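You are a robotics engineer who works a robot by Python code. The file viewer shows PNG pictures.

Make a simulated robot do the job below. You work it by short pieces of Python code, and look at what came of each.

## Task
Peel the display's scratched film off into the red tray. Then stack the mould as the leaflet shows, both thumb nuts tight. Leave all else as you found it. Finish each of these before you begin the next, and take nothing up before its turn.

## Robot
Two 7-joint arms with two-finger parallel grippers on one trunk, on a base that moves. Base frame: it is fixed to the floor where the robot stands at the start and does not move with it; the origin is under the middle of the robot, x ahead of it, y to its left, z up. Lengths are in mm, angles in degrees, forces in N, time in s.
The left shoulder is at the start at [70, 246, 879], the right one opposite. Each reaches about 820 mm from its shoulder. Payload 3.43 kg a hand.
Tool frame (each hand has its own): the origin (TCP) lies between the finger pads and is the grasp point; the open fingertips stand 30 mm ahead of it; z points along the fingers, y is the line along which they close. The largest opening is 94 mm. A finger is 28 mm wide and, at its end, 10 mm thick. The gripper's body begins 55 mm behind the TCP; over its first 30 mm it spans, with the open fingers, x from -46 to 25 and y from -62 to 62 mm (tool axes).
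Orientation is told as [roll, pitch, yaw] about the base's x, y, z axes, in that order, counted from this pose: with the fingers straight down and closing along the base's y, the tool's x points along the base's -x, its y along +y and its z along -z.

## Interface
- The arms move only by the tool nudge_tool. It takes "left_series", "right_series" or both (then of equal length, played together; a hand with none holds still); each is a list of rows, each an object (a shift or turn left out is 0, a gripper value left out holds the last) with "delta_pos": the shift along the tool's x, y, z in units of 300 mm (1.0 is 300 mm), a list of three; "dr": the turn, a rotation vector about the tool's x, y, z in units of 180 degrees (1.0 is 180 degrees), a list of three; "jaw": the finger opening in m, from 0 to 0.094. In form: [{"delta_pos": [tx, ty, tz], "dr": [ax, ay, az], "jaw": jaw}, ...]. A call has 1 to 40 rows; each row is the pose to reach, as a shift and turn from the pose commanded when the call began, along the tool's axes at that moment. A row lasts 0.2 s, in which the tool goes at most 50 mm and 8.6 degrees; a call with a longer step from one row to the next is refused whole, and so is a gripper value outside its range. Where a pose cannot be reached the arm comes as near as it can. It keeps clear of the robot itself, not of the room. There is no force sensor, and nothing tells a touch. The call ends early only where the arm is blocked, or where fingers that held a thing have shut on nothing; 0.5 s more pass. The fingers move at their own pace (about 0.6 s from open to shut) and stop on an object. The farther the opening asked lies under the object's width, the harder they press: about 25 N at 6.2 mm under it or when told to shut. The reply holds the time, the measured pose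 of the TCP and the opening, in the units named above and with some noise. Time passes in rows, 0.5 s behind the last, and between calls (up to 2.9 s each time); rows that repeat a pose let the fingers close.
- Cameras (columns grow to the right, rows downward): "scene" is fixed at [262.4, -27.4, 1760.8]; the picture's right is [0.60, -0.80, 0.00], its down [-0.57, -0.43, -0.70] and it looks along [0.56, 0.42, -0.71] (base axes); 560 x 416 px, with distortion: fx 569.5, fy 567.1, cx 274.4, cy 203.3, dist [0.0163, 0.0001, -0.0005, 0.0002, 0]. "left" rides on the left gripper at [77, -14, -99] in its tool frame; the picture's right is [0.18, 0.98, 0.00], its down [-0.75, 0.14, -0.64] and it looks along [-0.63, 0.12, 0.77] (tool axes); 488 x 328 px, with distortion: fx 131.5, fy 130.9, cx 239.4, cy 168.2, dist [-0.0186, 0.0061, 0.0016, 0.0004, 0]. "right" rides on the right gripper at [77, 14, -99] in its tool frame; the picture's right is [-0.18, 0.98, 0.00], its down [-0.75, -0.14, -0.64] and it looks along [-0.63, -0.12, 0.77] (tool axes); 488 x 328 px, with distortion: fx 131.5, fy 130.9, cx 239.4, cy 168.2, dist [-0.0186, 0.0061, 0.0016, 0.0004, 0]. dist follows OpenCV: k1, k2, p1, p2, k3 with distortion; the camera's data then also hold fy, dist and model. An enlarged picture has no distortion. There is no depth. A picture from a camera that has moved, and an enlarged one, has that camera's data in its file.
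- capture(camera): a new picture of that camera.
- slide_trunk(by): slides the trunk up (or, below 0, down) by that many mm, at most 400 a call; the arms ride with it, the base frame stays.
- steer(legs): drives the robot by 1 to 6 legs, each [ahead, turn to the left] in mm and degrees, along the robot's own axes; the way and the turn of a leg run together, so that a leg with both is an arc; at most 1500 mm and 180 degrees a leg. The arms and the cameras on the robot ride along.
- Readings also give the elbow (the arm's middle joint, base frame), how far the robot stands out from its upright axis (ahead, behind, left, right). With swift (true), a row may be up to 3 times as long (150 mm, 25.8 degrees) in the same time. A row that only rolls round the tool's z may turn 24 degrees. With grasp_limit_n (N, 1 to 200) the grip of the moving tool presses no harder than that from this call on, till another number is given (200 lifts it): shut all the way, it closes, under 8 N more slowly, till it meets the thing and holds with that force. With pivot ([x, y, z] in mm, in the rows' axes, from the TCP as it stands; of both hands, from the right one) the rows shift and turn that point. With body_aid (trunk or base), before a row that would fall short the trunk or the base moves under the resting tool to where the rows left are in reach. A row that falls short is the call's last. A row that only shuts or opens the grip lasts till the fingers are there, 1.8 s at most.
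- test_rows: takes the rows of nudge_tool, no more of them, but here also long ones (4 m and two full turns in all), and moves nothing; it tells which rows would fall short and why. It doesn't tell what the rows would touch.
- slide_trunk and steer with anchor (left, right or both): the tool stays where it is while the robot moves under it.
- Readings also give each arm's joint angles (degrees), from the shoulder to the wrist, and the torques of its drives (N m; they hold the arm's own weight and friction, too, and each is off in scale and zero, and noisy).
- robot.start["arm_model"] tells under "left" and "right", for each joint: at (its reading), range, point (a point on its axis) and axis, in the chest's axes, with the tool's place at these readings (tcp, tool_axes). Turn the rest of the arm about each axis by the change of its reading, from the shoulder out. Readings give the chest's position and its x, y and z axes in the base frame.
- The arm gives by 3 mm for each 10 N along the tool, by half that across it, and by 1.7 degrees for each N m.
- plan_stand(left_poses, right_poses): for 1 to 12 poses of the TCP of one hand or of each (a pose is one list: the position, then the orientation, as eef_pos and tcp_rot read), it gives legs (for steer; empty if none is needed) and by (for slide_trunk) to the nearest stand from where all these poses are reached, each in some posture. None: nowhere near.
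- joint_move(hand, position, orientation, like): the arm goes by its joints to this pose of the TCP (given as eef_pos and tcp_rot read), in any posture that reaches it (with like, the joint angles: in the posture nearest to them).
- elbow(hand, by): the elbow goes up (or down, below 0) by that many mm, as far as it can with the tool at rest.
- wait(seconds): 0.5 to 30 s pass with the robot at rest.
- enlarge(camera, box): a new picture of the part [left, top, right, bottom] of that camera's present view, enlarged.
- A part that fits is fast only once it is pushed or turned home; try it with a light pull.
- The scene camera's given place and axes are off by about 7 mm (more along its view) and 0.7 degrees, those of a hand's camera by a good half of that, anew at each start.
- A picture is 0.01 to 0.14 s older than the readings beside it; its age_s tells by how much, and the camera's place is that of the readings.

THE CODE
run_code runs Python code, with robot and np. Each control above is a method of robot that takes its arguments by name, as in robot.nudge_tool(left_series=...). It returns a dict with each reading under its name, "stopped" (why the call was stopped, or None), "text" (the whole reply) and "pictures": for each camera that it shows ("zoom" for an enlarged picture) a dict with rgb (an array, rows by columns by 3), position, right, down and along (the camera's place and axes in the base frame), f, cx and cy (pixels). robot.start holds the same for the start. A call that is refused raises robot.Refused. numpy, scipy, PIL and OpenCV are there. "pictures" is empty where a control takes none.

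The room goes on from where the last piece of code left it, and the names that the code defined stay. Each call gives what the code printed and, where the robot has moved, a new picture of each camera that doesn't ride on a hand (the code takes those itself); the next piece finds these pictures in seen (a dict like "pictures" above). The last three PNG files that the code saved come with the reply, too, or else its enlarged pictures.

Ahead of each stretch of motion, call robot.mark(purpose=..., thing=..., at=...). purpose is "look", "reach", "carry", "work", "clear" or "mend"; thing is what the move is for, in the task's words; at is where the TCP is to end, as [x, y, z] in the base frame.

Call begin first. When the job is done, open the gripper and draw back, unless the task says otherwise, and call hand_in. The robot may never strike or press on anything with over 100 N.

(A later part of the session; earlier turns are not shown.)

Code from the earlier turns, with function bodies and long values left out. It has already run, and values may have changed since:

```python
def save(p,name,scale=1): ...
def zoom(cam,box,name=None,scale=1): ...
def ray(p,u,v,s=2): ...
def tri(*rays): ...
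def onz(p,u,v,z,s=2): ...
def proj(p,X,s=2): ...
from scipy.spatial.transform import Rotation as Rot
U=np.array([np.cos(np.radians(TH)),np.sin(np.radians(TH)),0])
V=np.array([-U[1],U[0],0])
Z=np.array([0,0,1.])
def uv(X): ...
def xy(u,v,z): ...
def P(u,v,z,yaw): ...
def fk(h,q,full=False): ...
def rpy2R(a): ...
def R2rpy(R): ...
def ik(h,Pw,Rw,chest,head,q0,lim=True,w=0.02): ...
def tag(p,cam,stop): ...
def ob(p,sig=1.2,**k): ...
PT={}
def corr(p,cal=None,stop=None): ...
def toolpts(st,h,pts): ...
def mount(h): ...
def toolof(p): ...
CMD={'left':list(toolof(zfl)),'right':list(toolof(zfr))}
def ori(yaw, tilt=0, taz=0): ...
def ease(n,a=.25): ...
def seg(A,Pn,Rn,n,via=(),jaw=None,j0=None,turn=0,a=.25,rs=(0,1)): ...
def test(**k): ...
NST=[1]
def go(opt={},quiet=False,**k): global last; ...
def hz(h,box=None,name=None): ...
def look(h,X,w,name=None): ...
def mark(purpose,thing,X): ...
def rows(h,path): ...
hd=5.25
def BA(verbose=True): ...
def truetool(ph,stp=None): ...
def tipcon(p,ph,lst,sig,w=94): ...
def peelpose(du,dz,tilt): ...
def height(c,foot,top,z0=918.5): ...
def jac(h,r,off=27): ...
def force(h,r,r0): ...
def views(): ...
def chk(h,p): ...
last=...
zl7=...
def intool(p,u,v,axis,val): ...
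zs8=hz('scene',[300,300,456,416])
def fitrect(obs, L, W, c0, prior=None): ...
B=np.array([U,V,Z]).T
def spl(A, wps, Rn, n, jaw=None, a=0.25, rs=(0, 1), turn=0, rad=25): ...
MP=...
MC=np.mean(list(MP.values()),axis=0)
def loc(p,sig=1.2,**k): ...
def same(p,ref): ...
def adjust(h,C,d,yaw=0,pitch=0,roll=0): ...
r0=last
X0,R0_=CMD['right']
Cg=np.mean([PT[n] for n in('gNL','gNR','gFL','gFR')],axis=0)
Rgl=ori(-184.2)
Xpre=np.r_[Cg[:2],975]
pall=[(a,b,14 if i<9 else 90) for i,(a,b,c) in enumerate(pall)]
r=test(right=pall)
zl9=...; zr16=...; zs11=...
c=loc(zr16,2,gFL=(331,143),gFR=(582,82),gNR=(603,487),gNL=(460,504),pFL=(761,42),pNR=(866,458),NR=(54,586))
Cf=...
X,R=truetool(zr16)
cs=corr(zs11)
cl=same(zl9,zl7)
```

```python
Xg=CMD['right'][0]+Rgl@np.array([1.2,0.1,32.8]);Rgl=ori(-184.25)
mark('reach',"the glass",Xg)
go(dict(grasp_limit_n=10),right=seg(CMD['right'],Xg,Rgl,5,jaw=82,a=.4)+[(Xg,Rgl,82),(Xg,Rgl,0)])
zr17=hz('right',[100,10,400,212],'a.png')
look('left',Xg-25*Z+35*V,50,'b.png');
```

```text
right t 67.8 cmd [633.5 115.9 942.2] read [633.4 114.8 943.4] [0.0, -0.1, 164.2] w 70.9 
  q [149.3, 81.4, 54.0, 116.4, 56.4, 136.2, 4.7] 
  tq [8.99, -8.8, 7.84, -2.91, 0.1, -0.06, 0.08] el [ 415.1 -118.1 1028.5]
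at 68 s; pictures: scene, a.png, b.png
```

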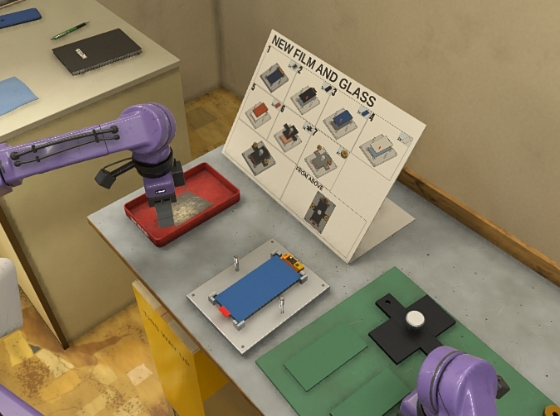

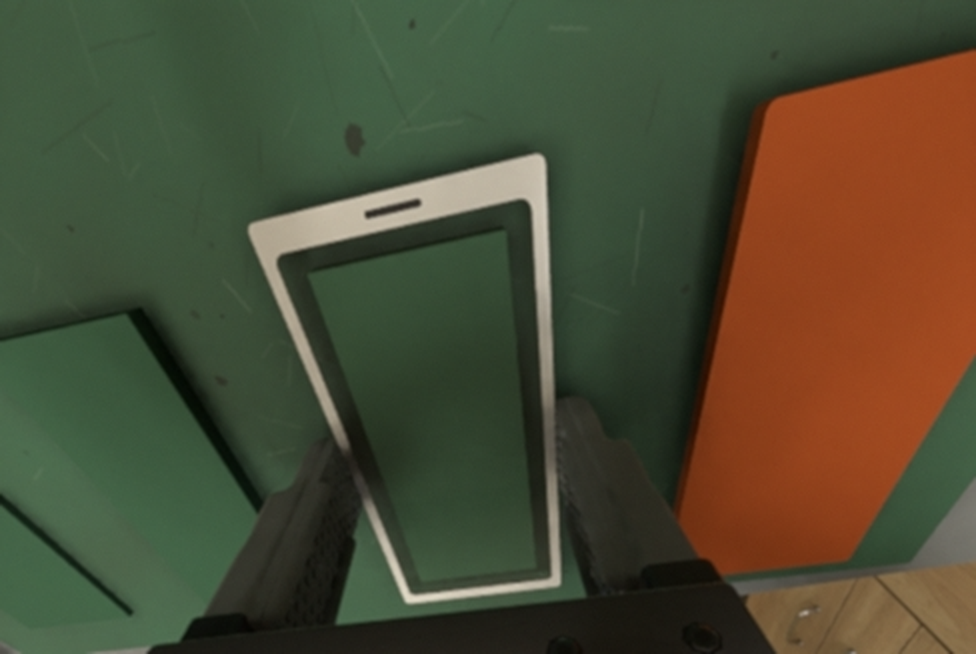

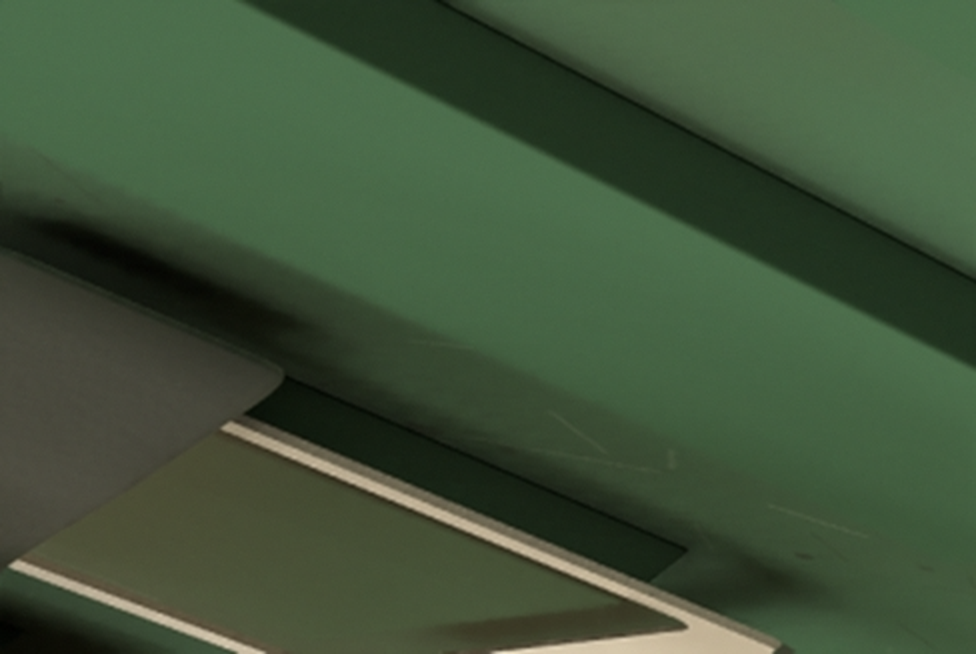

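```python
Xh=CMD['right'][0]+xy(646.7-632.25,495.8-115.63+0.3,939.5-918.2);Rm=ori(-179.9)
X0=CMD['right'][0]
p=spl(CMD['right'],[np.r_[X0[:2],1000],np.r_[Xh[:2],1018],Xh],Rm,22,jaw=0,a=.4,rad=[45,26],rs=(.1,.9));chk('right',p)
r=test(right=p)
if 'fall short' not in r['text']:
    mark('carry',"the glass, onto the new film",Xh-9*Z)
    go(right=p)
    zr18=hz('right',[100,10,400,212],'a.png')
    zl10=look('left',xy(620,496,930),150,'b.png')
    zs12=hz('scene',[195,240,325,337],'c.png')
```

```text
right max step 35.6 0.4
every row is in reach
right t 72.6 cmd [647.9 496.3 963.5] read [646.6 494.9 965. ] [0.2, -0.2, 168.7] w 70.8 
  q [119.4, 12.8, 78.8, 73.8, 80.1, 115.9, 37.1] 
  tq [17.21, 2.6, 7.67, -4.43, 0.05, -0.1, 0.08] el [ 540.7  179.9 1117.3]
at 73 s; pictures: scene, a.png, b.png, c.png
```

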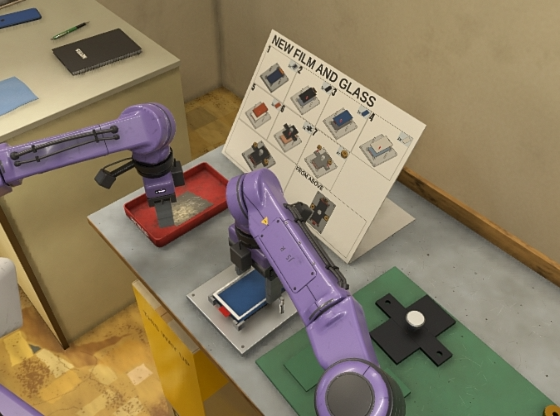

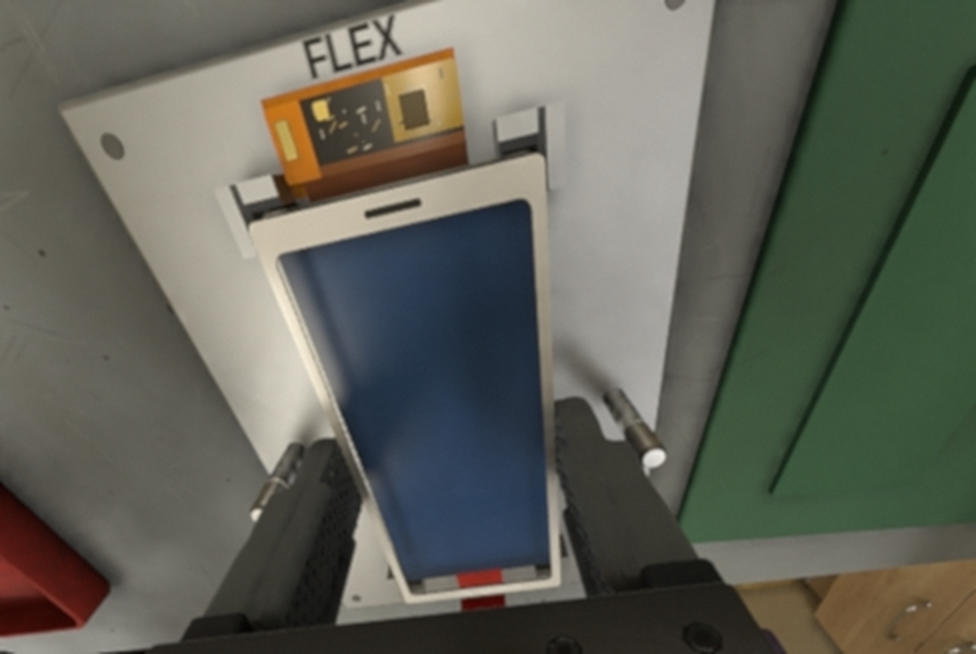

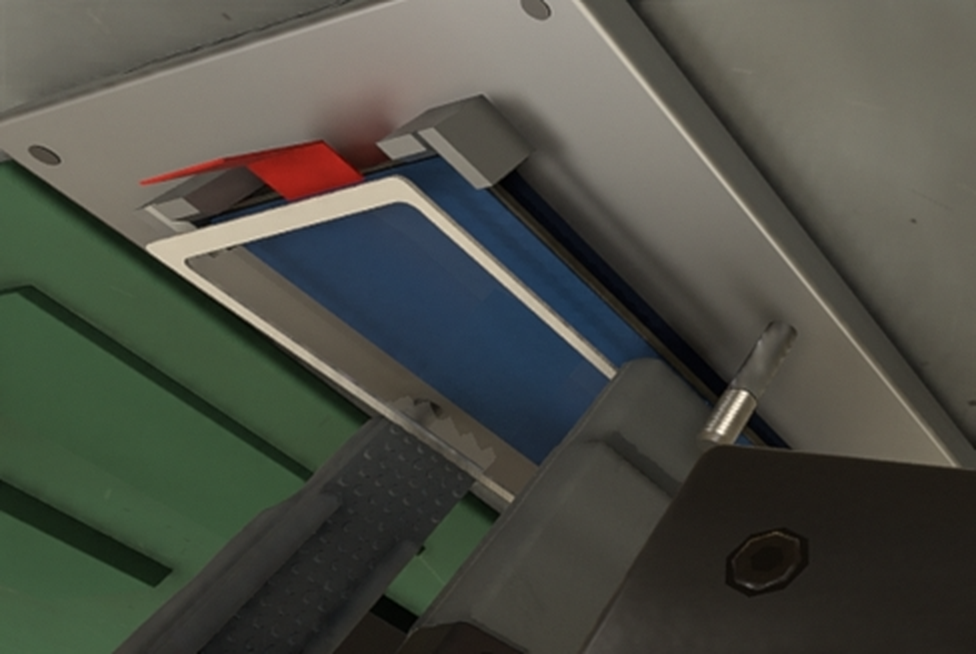

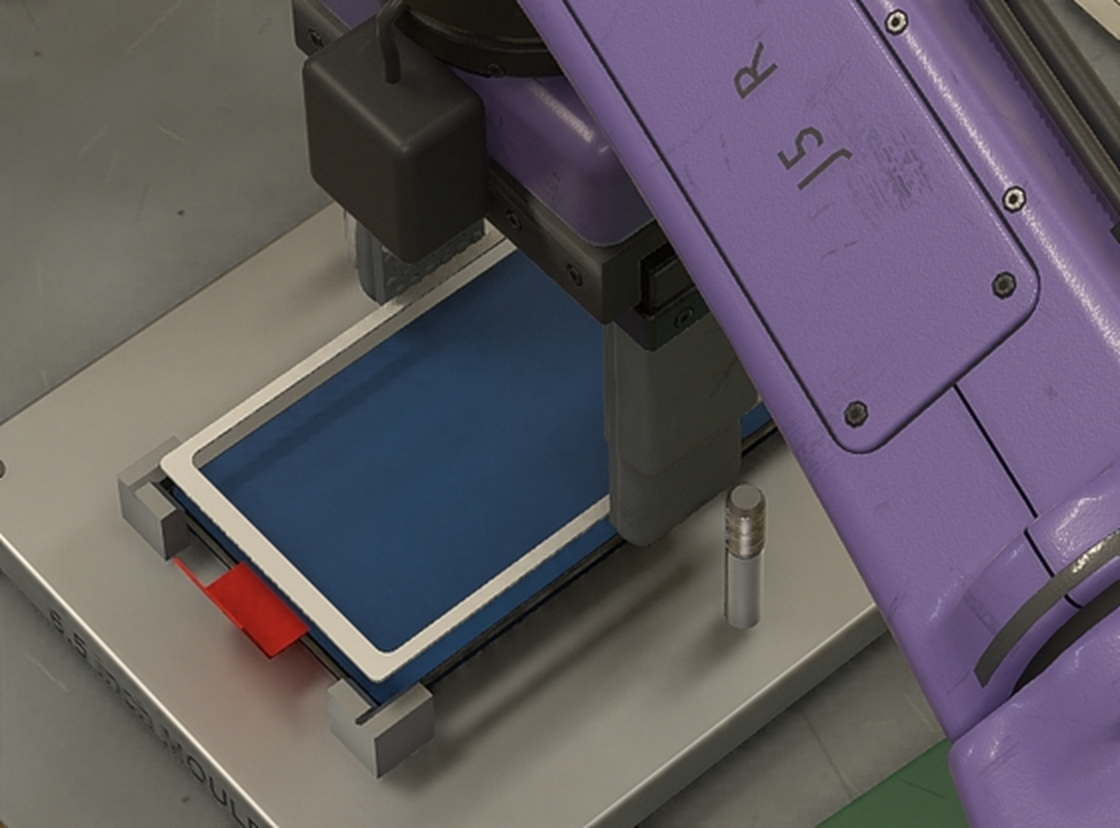

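```python
c=loc(zr18,FL=(112.5,146),FR=(675,-1),sR=(654,459),sL=(256,515),NL=(356,598))
cl=same(zl10,zl7);cs=corr(zs12)
Cf,Rf=fitrect([(c,(1,1),(246,225),1.5),(c,(1,-1),(545,151),1.5),(c,(-1,1),(406,604),1.5),(c,(-1,-1),(561,586),1.5),(cs,(-1,1),(156,463),3),(cs,(-1,-1),(380,683),3),(cl,(-1,1),(398,178),2),(cl,(-1,-1),(141,248),2)],149,71,[646,496,938,0,0,0])
print(uv(MC))
zr18b=hz('right',[160,30,290,117],'a.png')
```

```text
R23 [-0.48  0.9  -0.1   0.05  0.07 -0.15] res [-0.4  0.4  0.1 -1.8 -3.1  0.6  4.   1.3 -0.6  1.1] tool [646.4 494.6 965.2] [  0.2   -0.1  168.85] cmd [647.9 496.3 963.5] [  0.    0.  168.8]
fit [646.03 494.12 940.4    0.31  -0.18  -0.5 ] sd [0.14 0.19 0.44 0.13 0.35 0.41] res [ 0.3  0.7  0.1  2.1  0.4 -0.2 -0.5  0.6  2.2  0.   0.8 -0.6  0.1  0.7  1.3  1.4]
[646.7 495.8 917.4]
at 73 s; pictures: a.png
```

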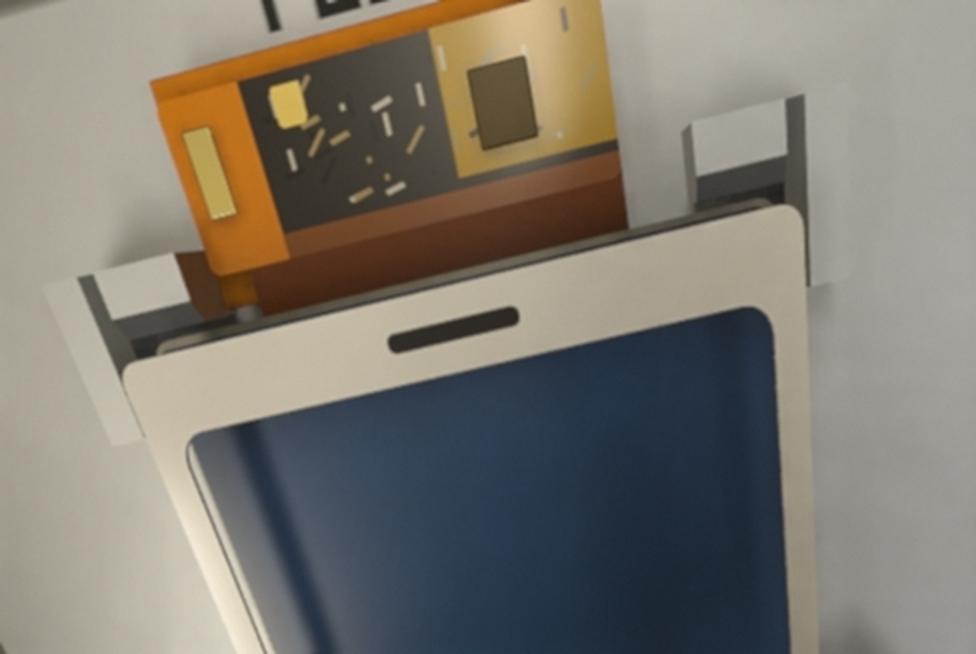

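```python
X,R=adjust('right',Cf,(0.65,1.6,-9.3),-0.2,0.05,0.25)
r0=last
mark('carry',"the glass, onto the new film",X)
go(right=seg(CMD['right'],X,R,5,via=[X+7*Z],jaw=0,a=.4))
print(force('right',last,r0))
zr19=hz('right',[160,30,290,117],'a.png')
zl11=look('left',xy(620,496,930),150,'b.png')
zs13=hz('scene',[200,265,290,337],'c.png')
```

```text
right t 73.8 cmd [648.6 497.8 954.2] read [647.5 496.8 956.3] [0.0, 0.2, 168.7] w 70.8 
  q [118.5, 13.1, 78.9, 74.6, 79.7, 114.5, 38.4] 
  tq [17.56, 1.57, 7.06, -4.46, 0.08, -0.07, 0.08] el [ 542.5  178.6 1112.5]
[0.09 0.01 0.82]
at 74 s; pictures: scene, a.png, b.png, c.png
```

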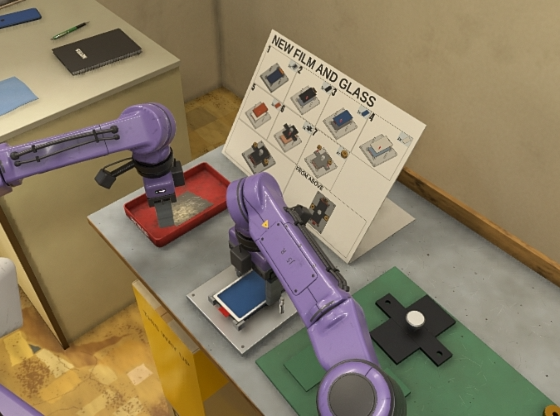

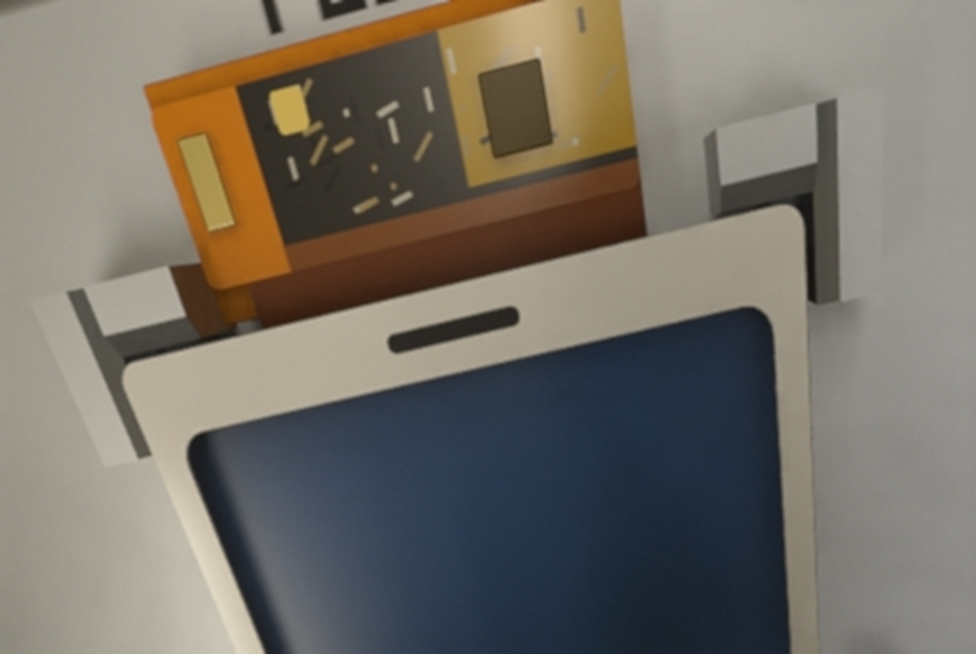

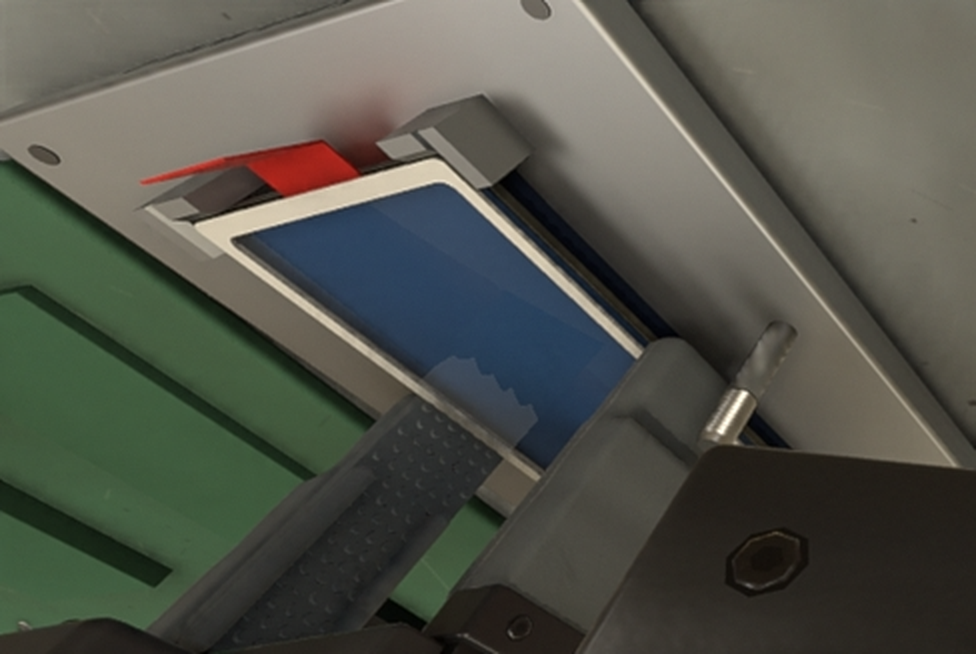

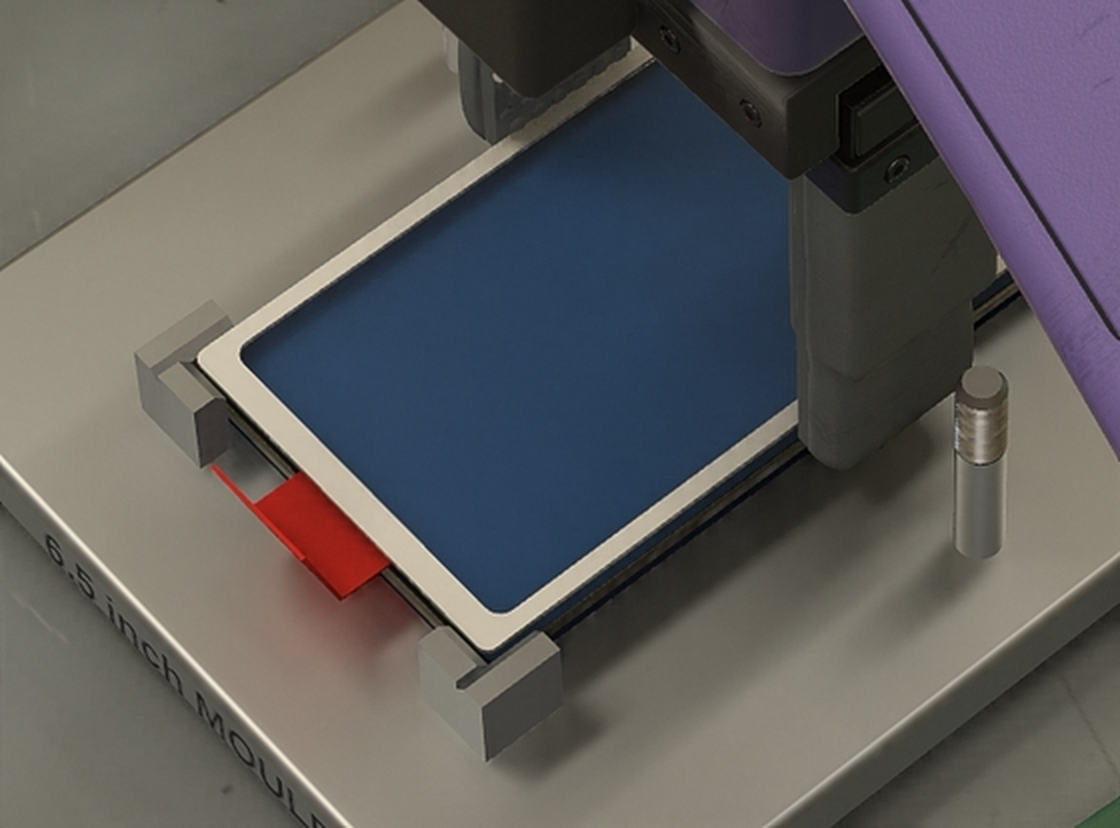

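```python
X=CMD['right'][0]+xy(0,-0.25,-1.0);R=CMD['right'][1];Xglass,Rglass=X.copy(),R.copy()
mark('carry',"the glass, onto the new film",X)
go(right=[(X,R,0),(X,R,0),(X,R,77)])
zr19=hz('right',[160,30,290,117],'a.png')
zl11=look('left',xy(620,496,930),150,'b.png')
zs13=hz('scene',[200,265,290,337],'c.png')
```

```text
right t 75.0 cmd [648.6 497.6 953.2] read [648.  497.6 954.3] [-0.2, -0.2, 168.7] w 76.8 
  q [118.1, 13.2, 79.0, 74.6, 79.9, 114.2, 38.5] 
  tq [18.26, 1.93, 7.58, -4.72, 0.11, -0.01, 0.06] el [ 542.2  175.8 1110. ]
at 75 s; pictures: scene, a.png, b.png, c.png
```

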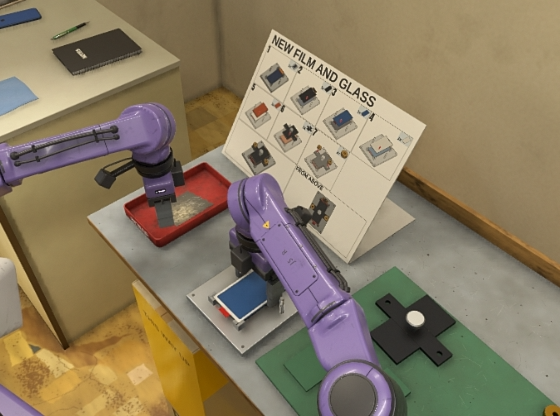

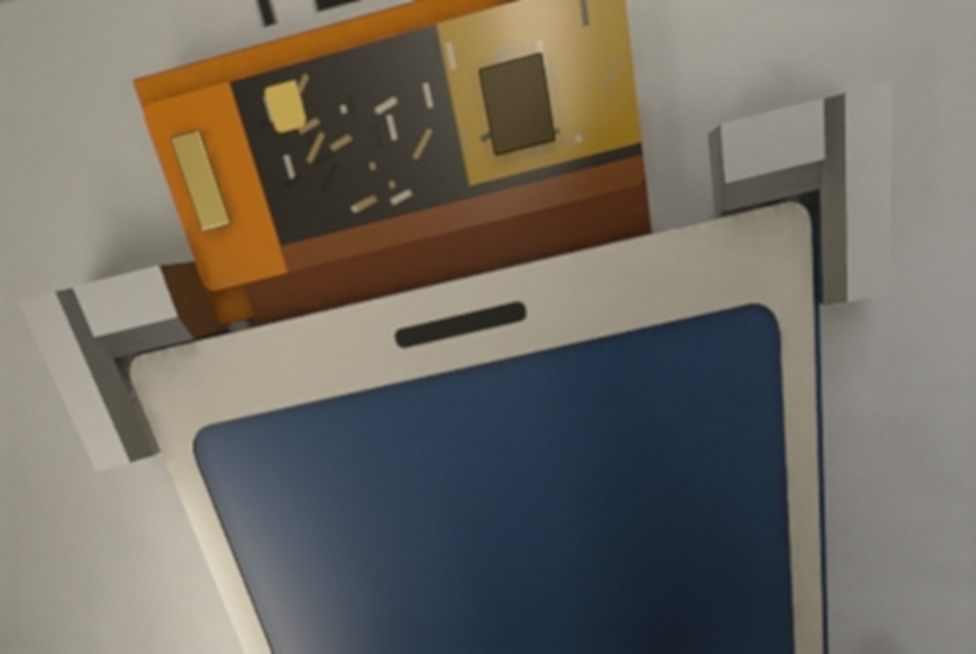

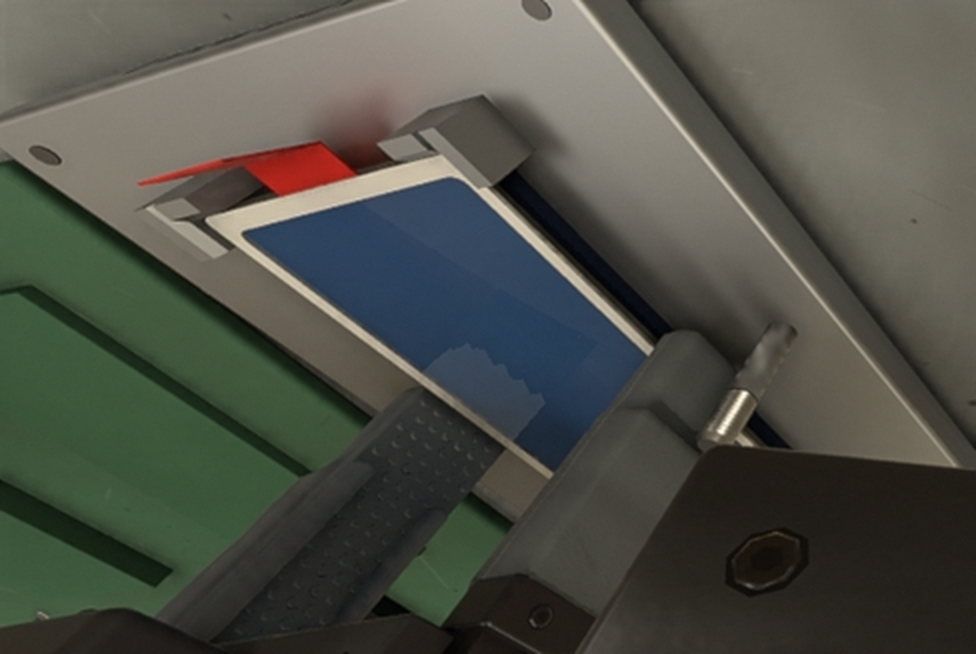

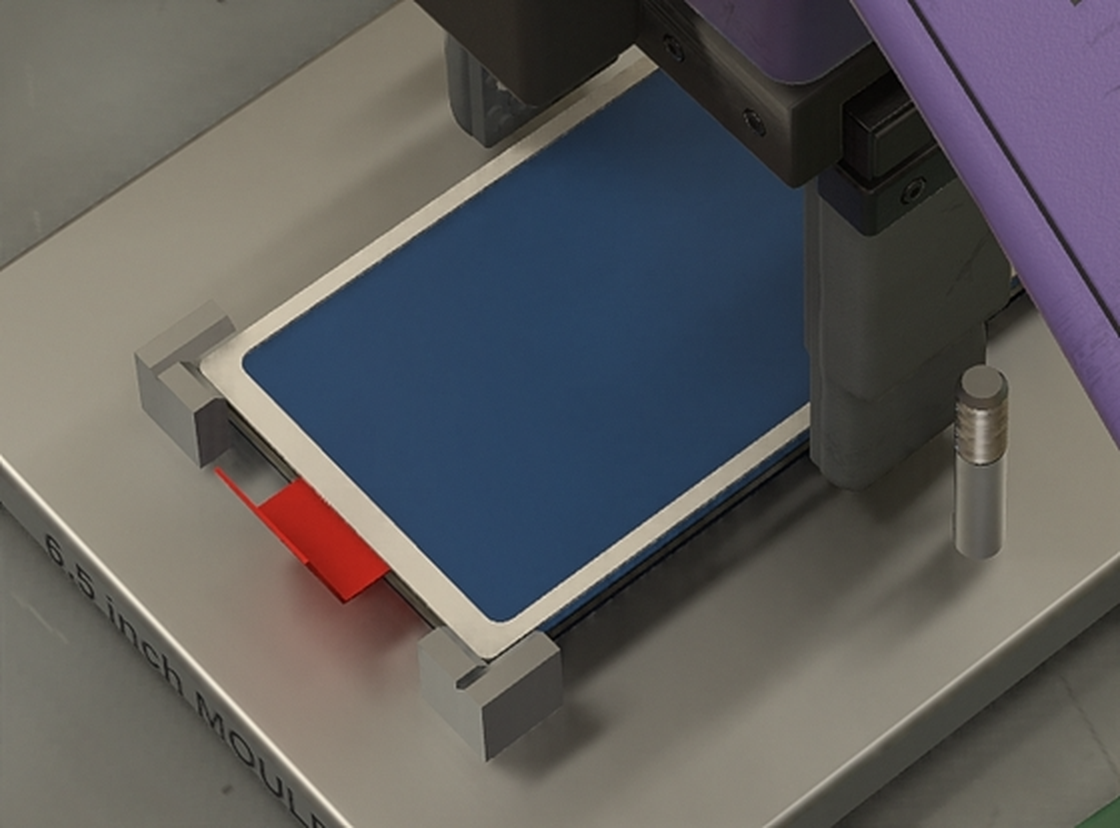

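```python
X0=CMD['right'][0];Xp=xy(624.6,1.5,977);Rpd=ori(-184.3)
p=spl(CMD['right'],[X0+62*Z,np.r_[Xp[:2],1010],Xp],Rpd,18,a=.3,rad=[26,40],rs=(.15,.95))
p=[(a,b,77 if i<7 else 88) for i,(a,b,c) in enumerate(p)];chk('right',p);print([uv(x[0]) for x in p[:7]])
r=test(right=p)
if 'fall short' not in r['text']:
    mark('reach',"the orange pad",Xp-32*Z)
    go(right=p)
    zr20=hz('right',[100,10,400,212],'a.png')
    zs14=hz('scene',[195,240,325,337],'b.png')
    hz('scene',[260,245,320,290],'c.png')
```

```text
right max step 45.5 0.4
[array([648.6, 497.6, 957.4]), array([648.6, 497.6, 970. ]), array([648.6, 497.5, 991.1]), array([ 647.9,  482.2, 1013.6]), array([ 646. ,  444.5, 1014.7]), array([ 643.9,  399.7, 1014.2]), array([ 641.7,  354.3, 1013.7])]
right hand would fall short: row 14, 15, 16, 17, 18 (row 14: joint 1, 6 at its end (1 is at the shoulder); short by 16.0 mm and 0.0 degrees; another posture of the arm reaches the last pose; with body_aid the robot looks for a place from which the rows are in reach)
at 75 s; pictures: scene
```

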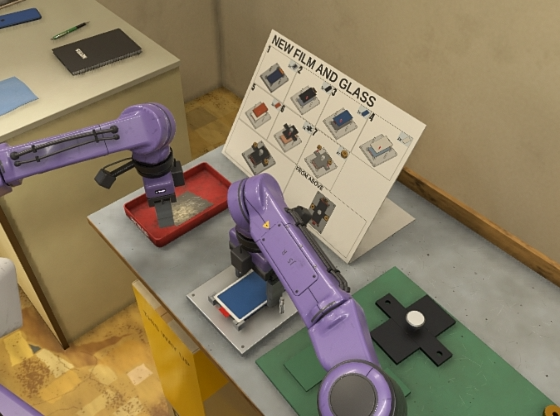

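```python
ch=np.array(last['chest position'])+75*Z
q=last['right_joint angles']
for t in [(640,250,1028,-184),(624,1,1000,-184),(624,1,945,-184),(794,263,965,-186),(794,263,1030,-186),(647,496,1030,-180),(828,24,945,-200),(828,24,1000,-200),(801,-50,1000,-200),(647,558,1020,-150),(647,434,1000,-150)]:
    q,e,el=ik('right',xy(*t[:3]),ori(t[3]),ch,hd,q);print(t,q.round(),round(e,1),uv(el))
mark('clear',"the glass",X0+75*Z)
last=robot.slide_trunk(by=75);NST[0]+=1
for h in CMD: CMD[h][0]=CMD[h][0]+75*Z; print(uv(CMD[h][0]),uv(last[h+'_eef_pos']))
X0=CMD['right'][0]
p=spl(CMD['right'],[np.r_[Xp[:2],1010],Xp],Rpd,16,a=.3,rad=[60],rs=(0,.95))
p=[(a,b,77 if i<4 else 88) for i,(a,b,c) in enumerate(p)];chk('right',p)
r=test(right=p)
if 'fall short' not in r['text']:
    mark('reach',"the orange pad",Xp-32*Z)
    go(right=p)
    zr20=hz('right',[100,10,400,212],'a.png')
    zs14=hz('scene',[195,240,325,337],'b.png')
    zl12=look('left',xy(646,496,930),150,'c.png')
```

```text
(640, 250, 1028, -184) [130.  59.  72. 111.  72. 122.  29.] 0.0 [ 486.2  -42.6 1158.6]
(624, 1, 1000, -184) [111.  99.  94. 114.  35. 151. -25.] 0.0 [ 353.3 -141.4 1051.1]
(624, 1, 945, -184) [113. 103.  84. 118.  42. 136. -15.] 0.0 [ 337.2 -144.2 1037.7]
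(794, 263, 965, -186) [ 98.  44.  94.  75.  49. 126.  10.] 0.0 [ 555.2   36.1 1089.3]
(794, 263, 1030, -186) [107.  40.  91.  69.  48. 134.   3.] 0.0 [ 552.9   49.  1125.5]
(647, 496, 1030, -180) [102.  13. 101.  75.  48. 135.  30.] 0.0 [ 566.1  185.  1122.3]
(828, 24, 945, -200) [ 98.  63.  92.  64.  46. 124.  -6.] 0.0 [ 505.1  -48.7 1077.7]
(828, 24, 1000, -200) [107.  60.  88.  60.  42. 133. -13.] 0.0 [ 509.7  -38.4 1102.5]
(801, -50, 1000, -200) [110.  69.  86.  62.  39. 135. -21.] 0.0 [ 478.8  -72.2 1097.5]
(647, 558, 1020, -150) [102.   0. 100.  59.  47. 132.  -1.] 0.0 [ 548.4  249.3 1121.6]
(647, 434, 1000, -150) [ 97.  26. 102.  90.  48. 134.   3.] 0.0 [ 573.4  119.8 1096.8]
[ 600.  715. 1070.] [ 600.6  714.7 1070. ]
[ 648.6  497.6 1028.2] [ 649.7  496.8 1028.6]
right max step 46.4 0.4
every row is in reach
right t 80.2 cmd [624.6   1.5 977. ] read [624.5   1.8 978.2] [-0.2, 0.0, 164.6] w 88.0 
  q [135.8, 101.5, 69.0, 115.7, 27.4, 154.5, -28.2] 
  tq [7.41, -9.08, 7.65, -0.69, 0.17, -0.09, 0.09] el [ 353.2 -139.7 1021.8]
at 80 s; pictures: scene, a.png, b.png, c.png
```

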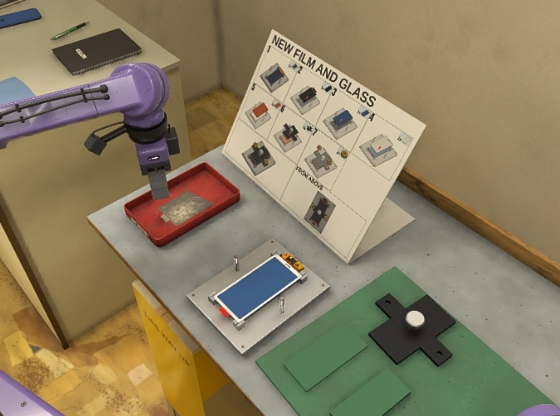

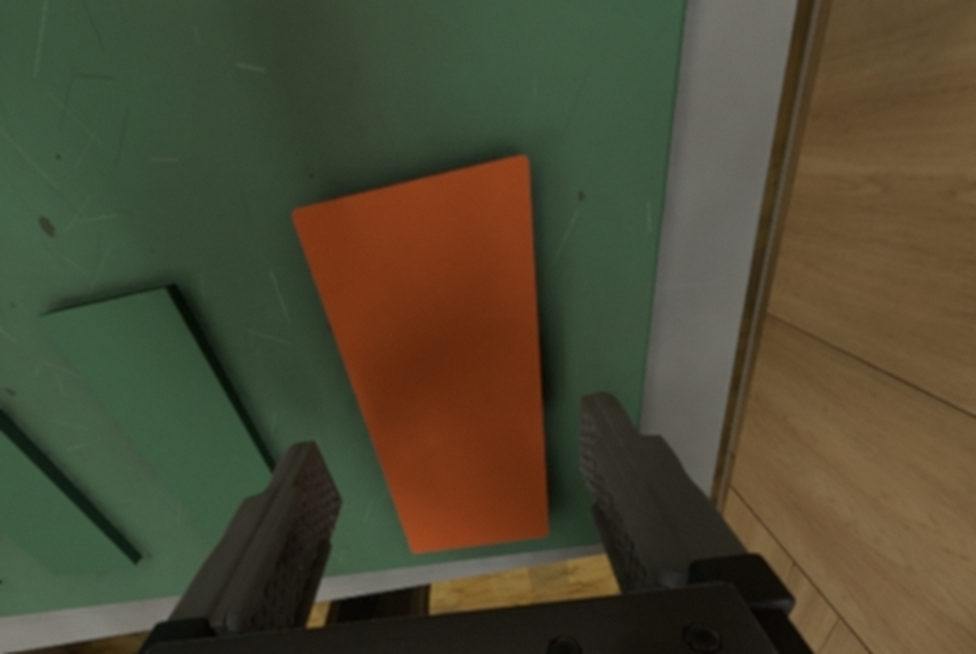

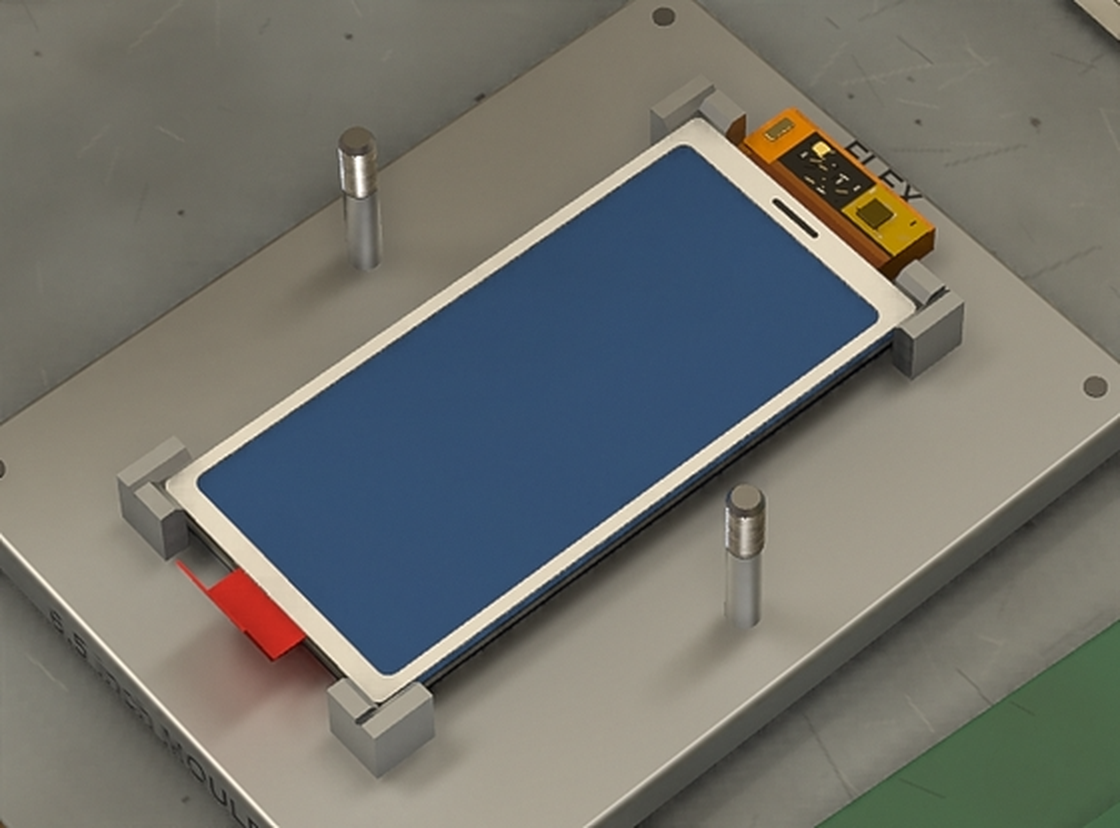

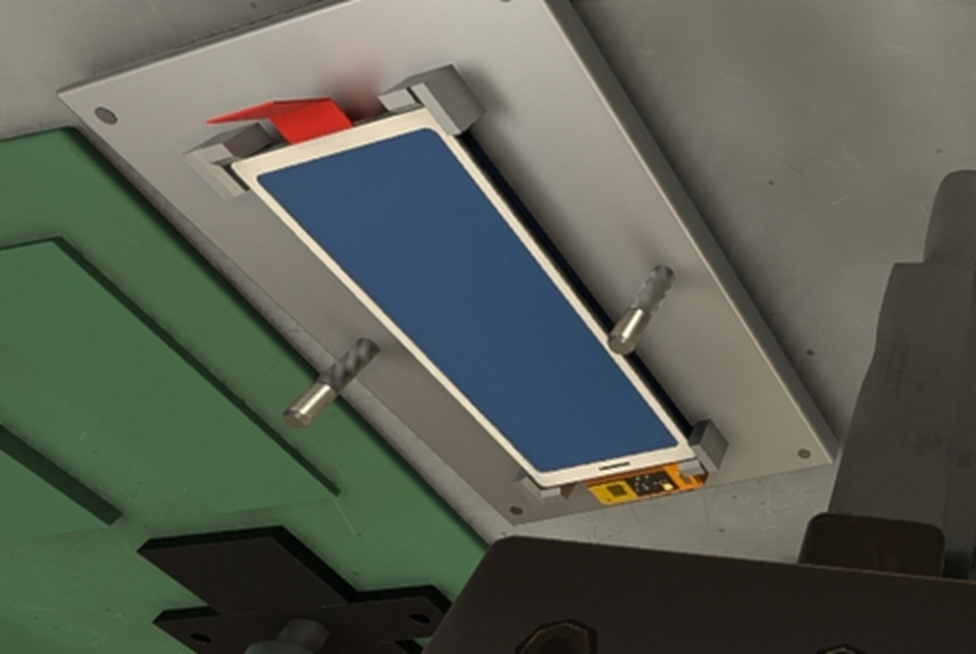

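```python
cl=loc(zl12,NR=(106,115.5),FR=(516,510.5),FL=(804,454),sR=(296,420),sL=(620,346))
cs=corr(zs14)
fitrect([(cs,(-1,1),(162,487),3),(cs,(-1,-1),(381,705),3),(cs,(1,1),(698,115),3),(cs,(1,-1),(918,309),3),(cl,(-1,-1),(229,165),2),(cl,(1,-1),(541,490),2),(cl,(1,1),(698,458),2)],149,71,[646,496,930,0,0,0])
c=corr(zr20);X,R=truetool(zr20)
for z in(921.5,922.5):
    Q=np.array([uv(onz(c,*a,z)) for a in[(290,211),(528,153),(549,537),(412,554)]]);print(Q.mean(0),np.linalg.norm(Q-np.roll(Q,1,0),axis=1))
Cf,Rf=fitrect([(c,(1,1),(290,211),1.5),(c,(1,-1),(528,153),1.5),(c,(-1,1),(412,554),1.5),(c,(-1,-1),(549,537),1.5)],149,71,[624,1,922,-4,0,0],[50,50,50,10,.05,.05])
print(uv(X),R2rpy(R),R.T@(Cf-X))
```

```text
L27 [-0.85 -0.31  0.36 -0.01  0.    0.03] res [ 0.7  0.1  0.1 -0.  -0.2  0.1 -0.2  0.  -1.  -0.4] tool [ 599.1  713.7 1071. ] [  0.2   -0.07 -36.08] cmd [ 600.  715. 1070.] [  0.    0.  -36.3]
fit [646.72 495.82 929.09  -0.07  -0.39  -0.25] sd [0.28 0.3  0.41 0.22 0.29 0.71] res [ 0.6 -0.2 -0.5  0.1 -0.  -0.   0.2 -1.   0.2  0.3  0.  -0.9 -1.2 -0.7]
[623.73  -1.05 921.5 ] [149.13  70.98 149.6   71.41]
[624.23  -1.15 922.5 ] [148.12  70.48 148.59  70.91]
fit [623.9   -1.1  921.74  -4.22   0.    -0.  ] sd [0.23 0.29 0.68 0.2  0.05 0.05] res [-0.4 -0.2  0.2  0.3  0.4 -0.  -0.1 -0.2]
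[624.   -0.3 979. ] [ -0.04  -0.05 164.44] [ 0.02  0.82 57.23]
at 80 s; pictures: none, as the robot has not moved
```

```python
Rpd=ori(-184.25);Xg=CMD['right'][0]+Rpd@np.array([0,0.8,33.6])
mark('reach',"the orange pad",Xg)
go(dict(grasp_limit_n=12),right=seg(CMD['right'],Xg,Rpd,5,jaw=82,a=.4)+[(Xg,Rpd,82),(Xg,Rpd,0)])
if 66<last['right_gripper_width']<73:
    Xh=Xglass.copy();Xh[2]=964.5
    X0=CMD['right'][0]
    p=spl(CMD['right'],[np.r_[X0[:2],980],np.r_[Xh[:2],1020],Xh],Rglass,24,jaw=0,a=.4,rad=[45,26],rs=(.1,.9));chk('right',p)
    r=test(right=p)
    if 'fall short' not in r['text']:
        mark('carry',"the orange pad, onto the glass",Xh-8*Z)
        go(right=p)
        zr21=hz('right',[100,0,400,202],'a.png')
        zl13=look('left',xy(646,496,930),150,'b.png')
        zs15=hz('scene',[195,240,325,337],'c.png')
```

```text
right t 82.8 cmd [624.5   0.7 943.4] read [624.7  -0.3 945. ] [-0.2, 0.0, 164.6] w 70.4 
  q [137.8, 105.0, 62.7, 117.7, 29.7, 147.0, -23.2] 
  tq [6.65, -9.69, 7.73, -0.44, 0.09, -0.09, 0.09] el [ 344.1 -137.2 1007.7]
right max step 39.7 0.4
every row is in reach
right t 88.0 cmd [648.6 497.6 964.5] read [648.5 496.8 967.7] [-0.3, -0.3, 168.3] w 70.3 
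  q [113.5, 14.8, 76.2, 80.0, 80.6, 105.2, 45.6] 
  tq [18.02, 1.66, 8.27, -3.93, 0.07, -0.09, 0.12] el [ 551.5  174.3 1162.2]
at 88 s; pictures: scene, a.png, b.png, c.png
```

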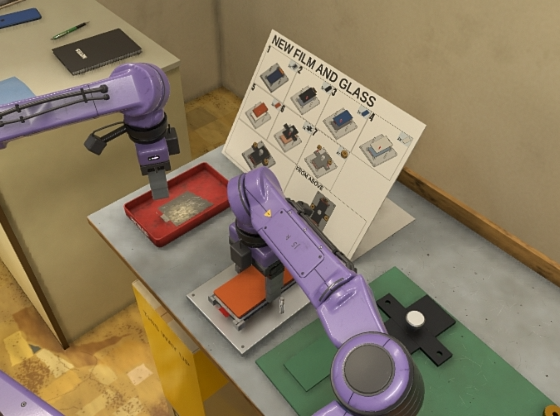

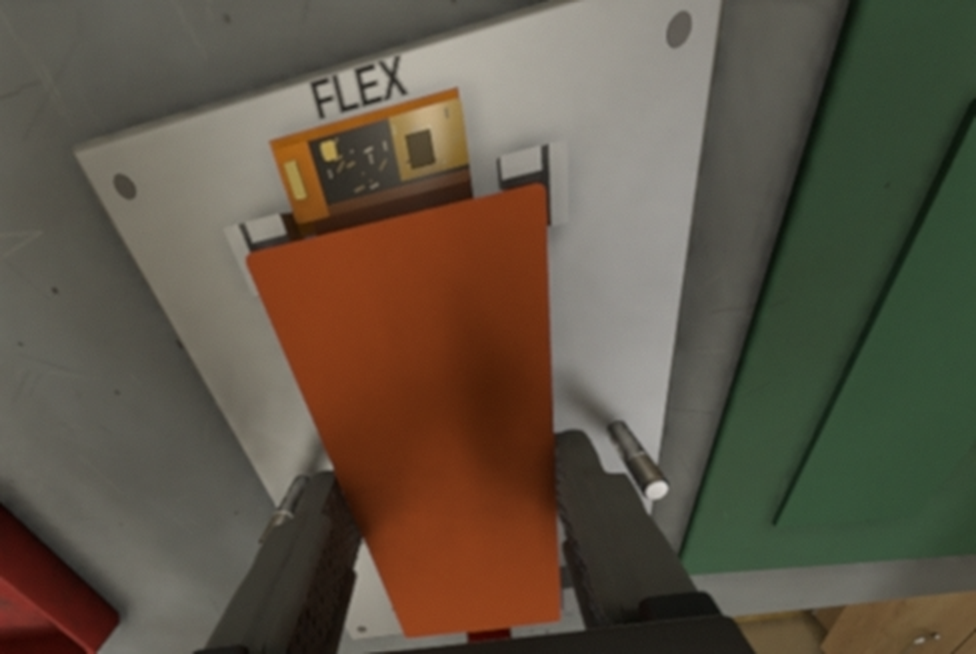

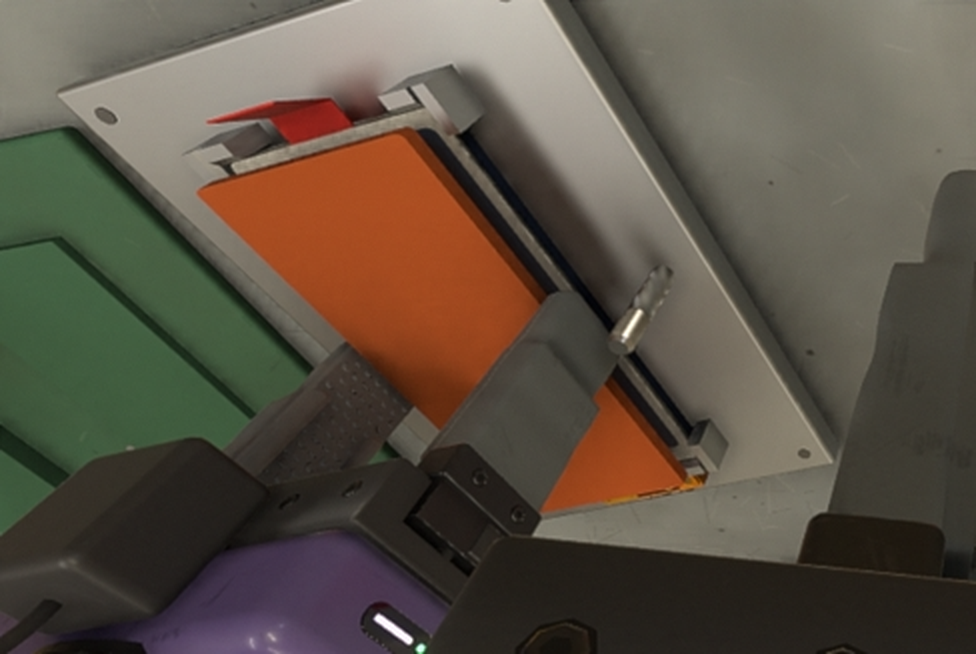

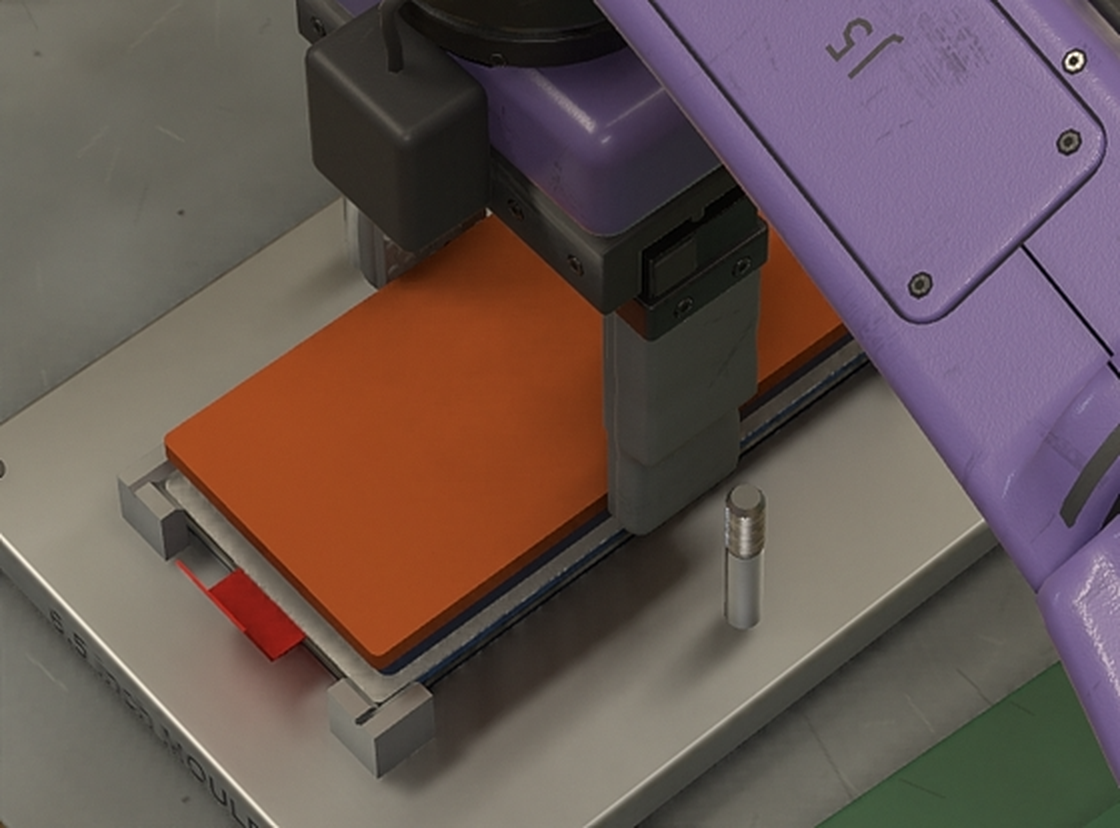

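```python
c=loc(zr21,FL=(125,186.5),FR=(679,30),sR=(657,490),NL=(361,629))
cl=same(zl13,zl12);cs=corr(zs15)
Cf,Rf=fitrect([(c,(1,1),(244,256),1.5),(c,(1,-1),(545,181),1.5),(c,(-1,1),(405,638),1.5),(c,(-1,-1),(561,620),1.5),(cs,(-1,1),(161,438),3),(cs,(-1,-1),(380,657),3),(cl,(-1,1),(396,132),2),(cl,(-1,-1),(195,193),2),(cl,(1,1),(681,487),2)],149,71,[646,496,943,0,0,0])
zt_=Cf[2];F=onz(cs,380,657,zt_);o,d=ray(cs,381,673);t=((F-o)[:2]@d[:2])/(d[:2]@d[:2]);print('thickness',zt_-(o+t*d)[2])
```

```text
R29 [-0.74  0.78 -0.46 -0.02 -0.07  0.04] res [-0.2 -0.8  0.4  0.2 -1.1  0.4  0.9  1.1] tool [647.3 496.4 966.5] [ -0.25  -0.08 168.3 ] cmd [648.6 497.6 964.5] [ -0.25  -0.05 168.6 ]
fit [647.66 495.76 943.67  -0.12   0.18   0.74] sd [0.15 0.18 0.37 0.13 0.29 0.53] res [-1.1 -0.   1.   0.2  1.1  1.5  0.8  1.   0.3  0.2  0.   1.6  1.7  1.1 -0.1 -0.7  1.9 -0.9]
thickness 5.6497763439966775
at 88 s; pictures: none, as the robot has not moved
```

```python
X,R=adjust('right',Cf,(-0.95,0,-8.7),0.2,-0.05,-0.35)
r0=last
mark('carry',"the orange pad, onto the glass",X)
go(right=seg(CMD['right'],X,R,5,via=[X+7*Z],jaw=0,a=.4)+[(X,R,0),(X,R,77)])
Xpad,Rpad=X.copy(),R.copy()
zr22=hz('right',[160,30,290,117],'a.png')
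zl14=look('left',xy(646,496,930),150,'b.png')
zs16=hz('scene',[200,265,290,337],'c.png')
print(tri(ray(corr(zs8),826,127),ray(corr(zl7),333,597)));k=tri(ray(corr(zs8),826,127),ray(corr(zl7),333,597))[0];print(uv(k))
cs=corr(zs8);print(np.linalg.norm(onz(cs,754,135,k[2]-3)-onz(cs,895,140,k[2]-3)),uv(onz(cs,629,17,916)),uv(onz(cs,996,381,916)),height(cs,(984,479),(988,462),906.3))
```

```text
right t 89.7 cmd [647.6 497.7 955.8] read [646.5 496.8 956.5] [0.1, 0.1, 168.8] w 77.2 
  q [112.8, 14.8, 75.9, 80.9, 80.1, 104.3, 46.2] 
  tq [18.61, 0.77, 7.94, -3.83, 0.09, 0.01, 0.06] el [ 556.5  172.7 1158.3]
(array([831. , 102.1, 944.8]), [0.7, 0.7])
[794.9 263.  944.8]
33.14709640375757 [801.6 324.2 916. ] [787.5 201.1 916. ] 913.6082506418086
at 90 s; pictures: scene, a.png, b.png, c.png
```

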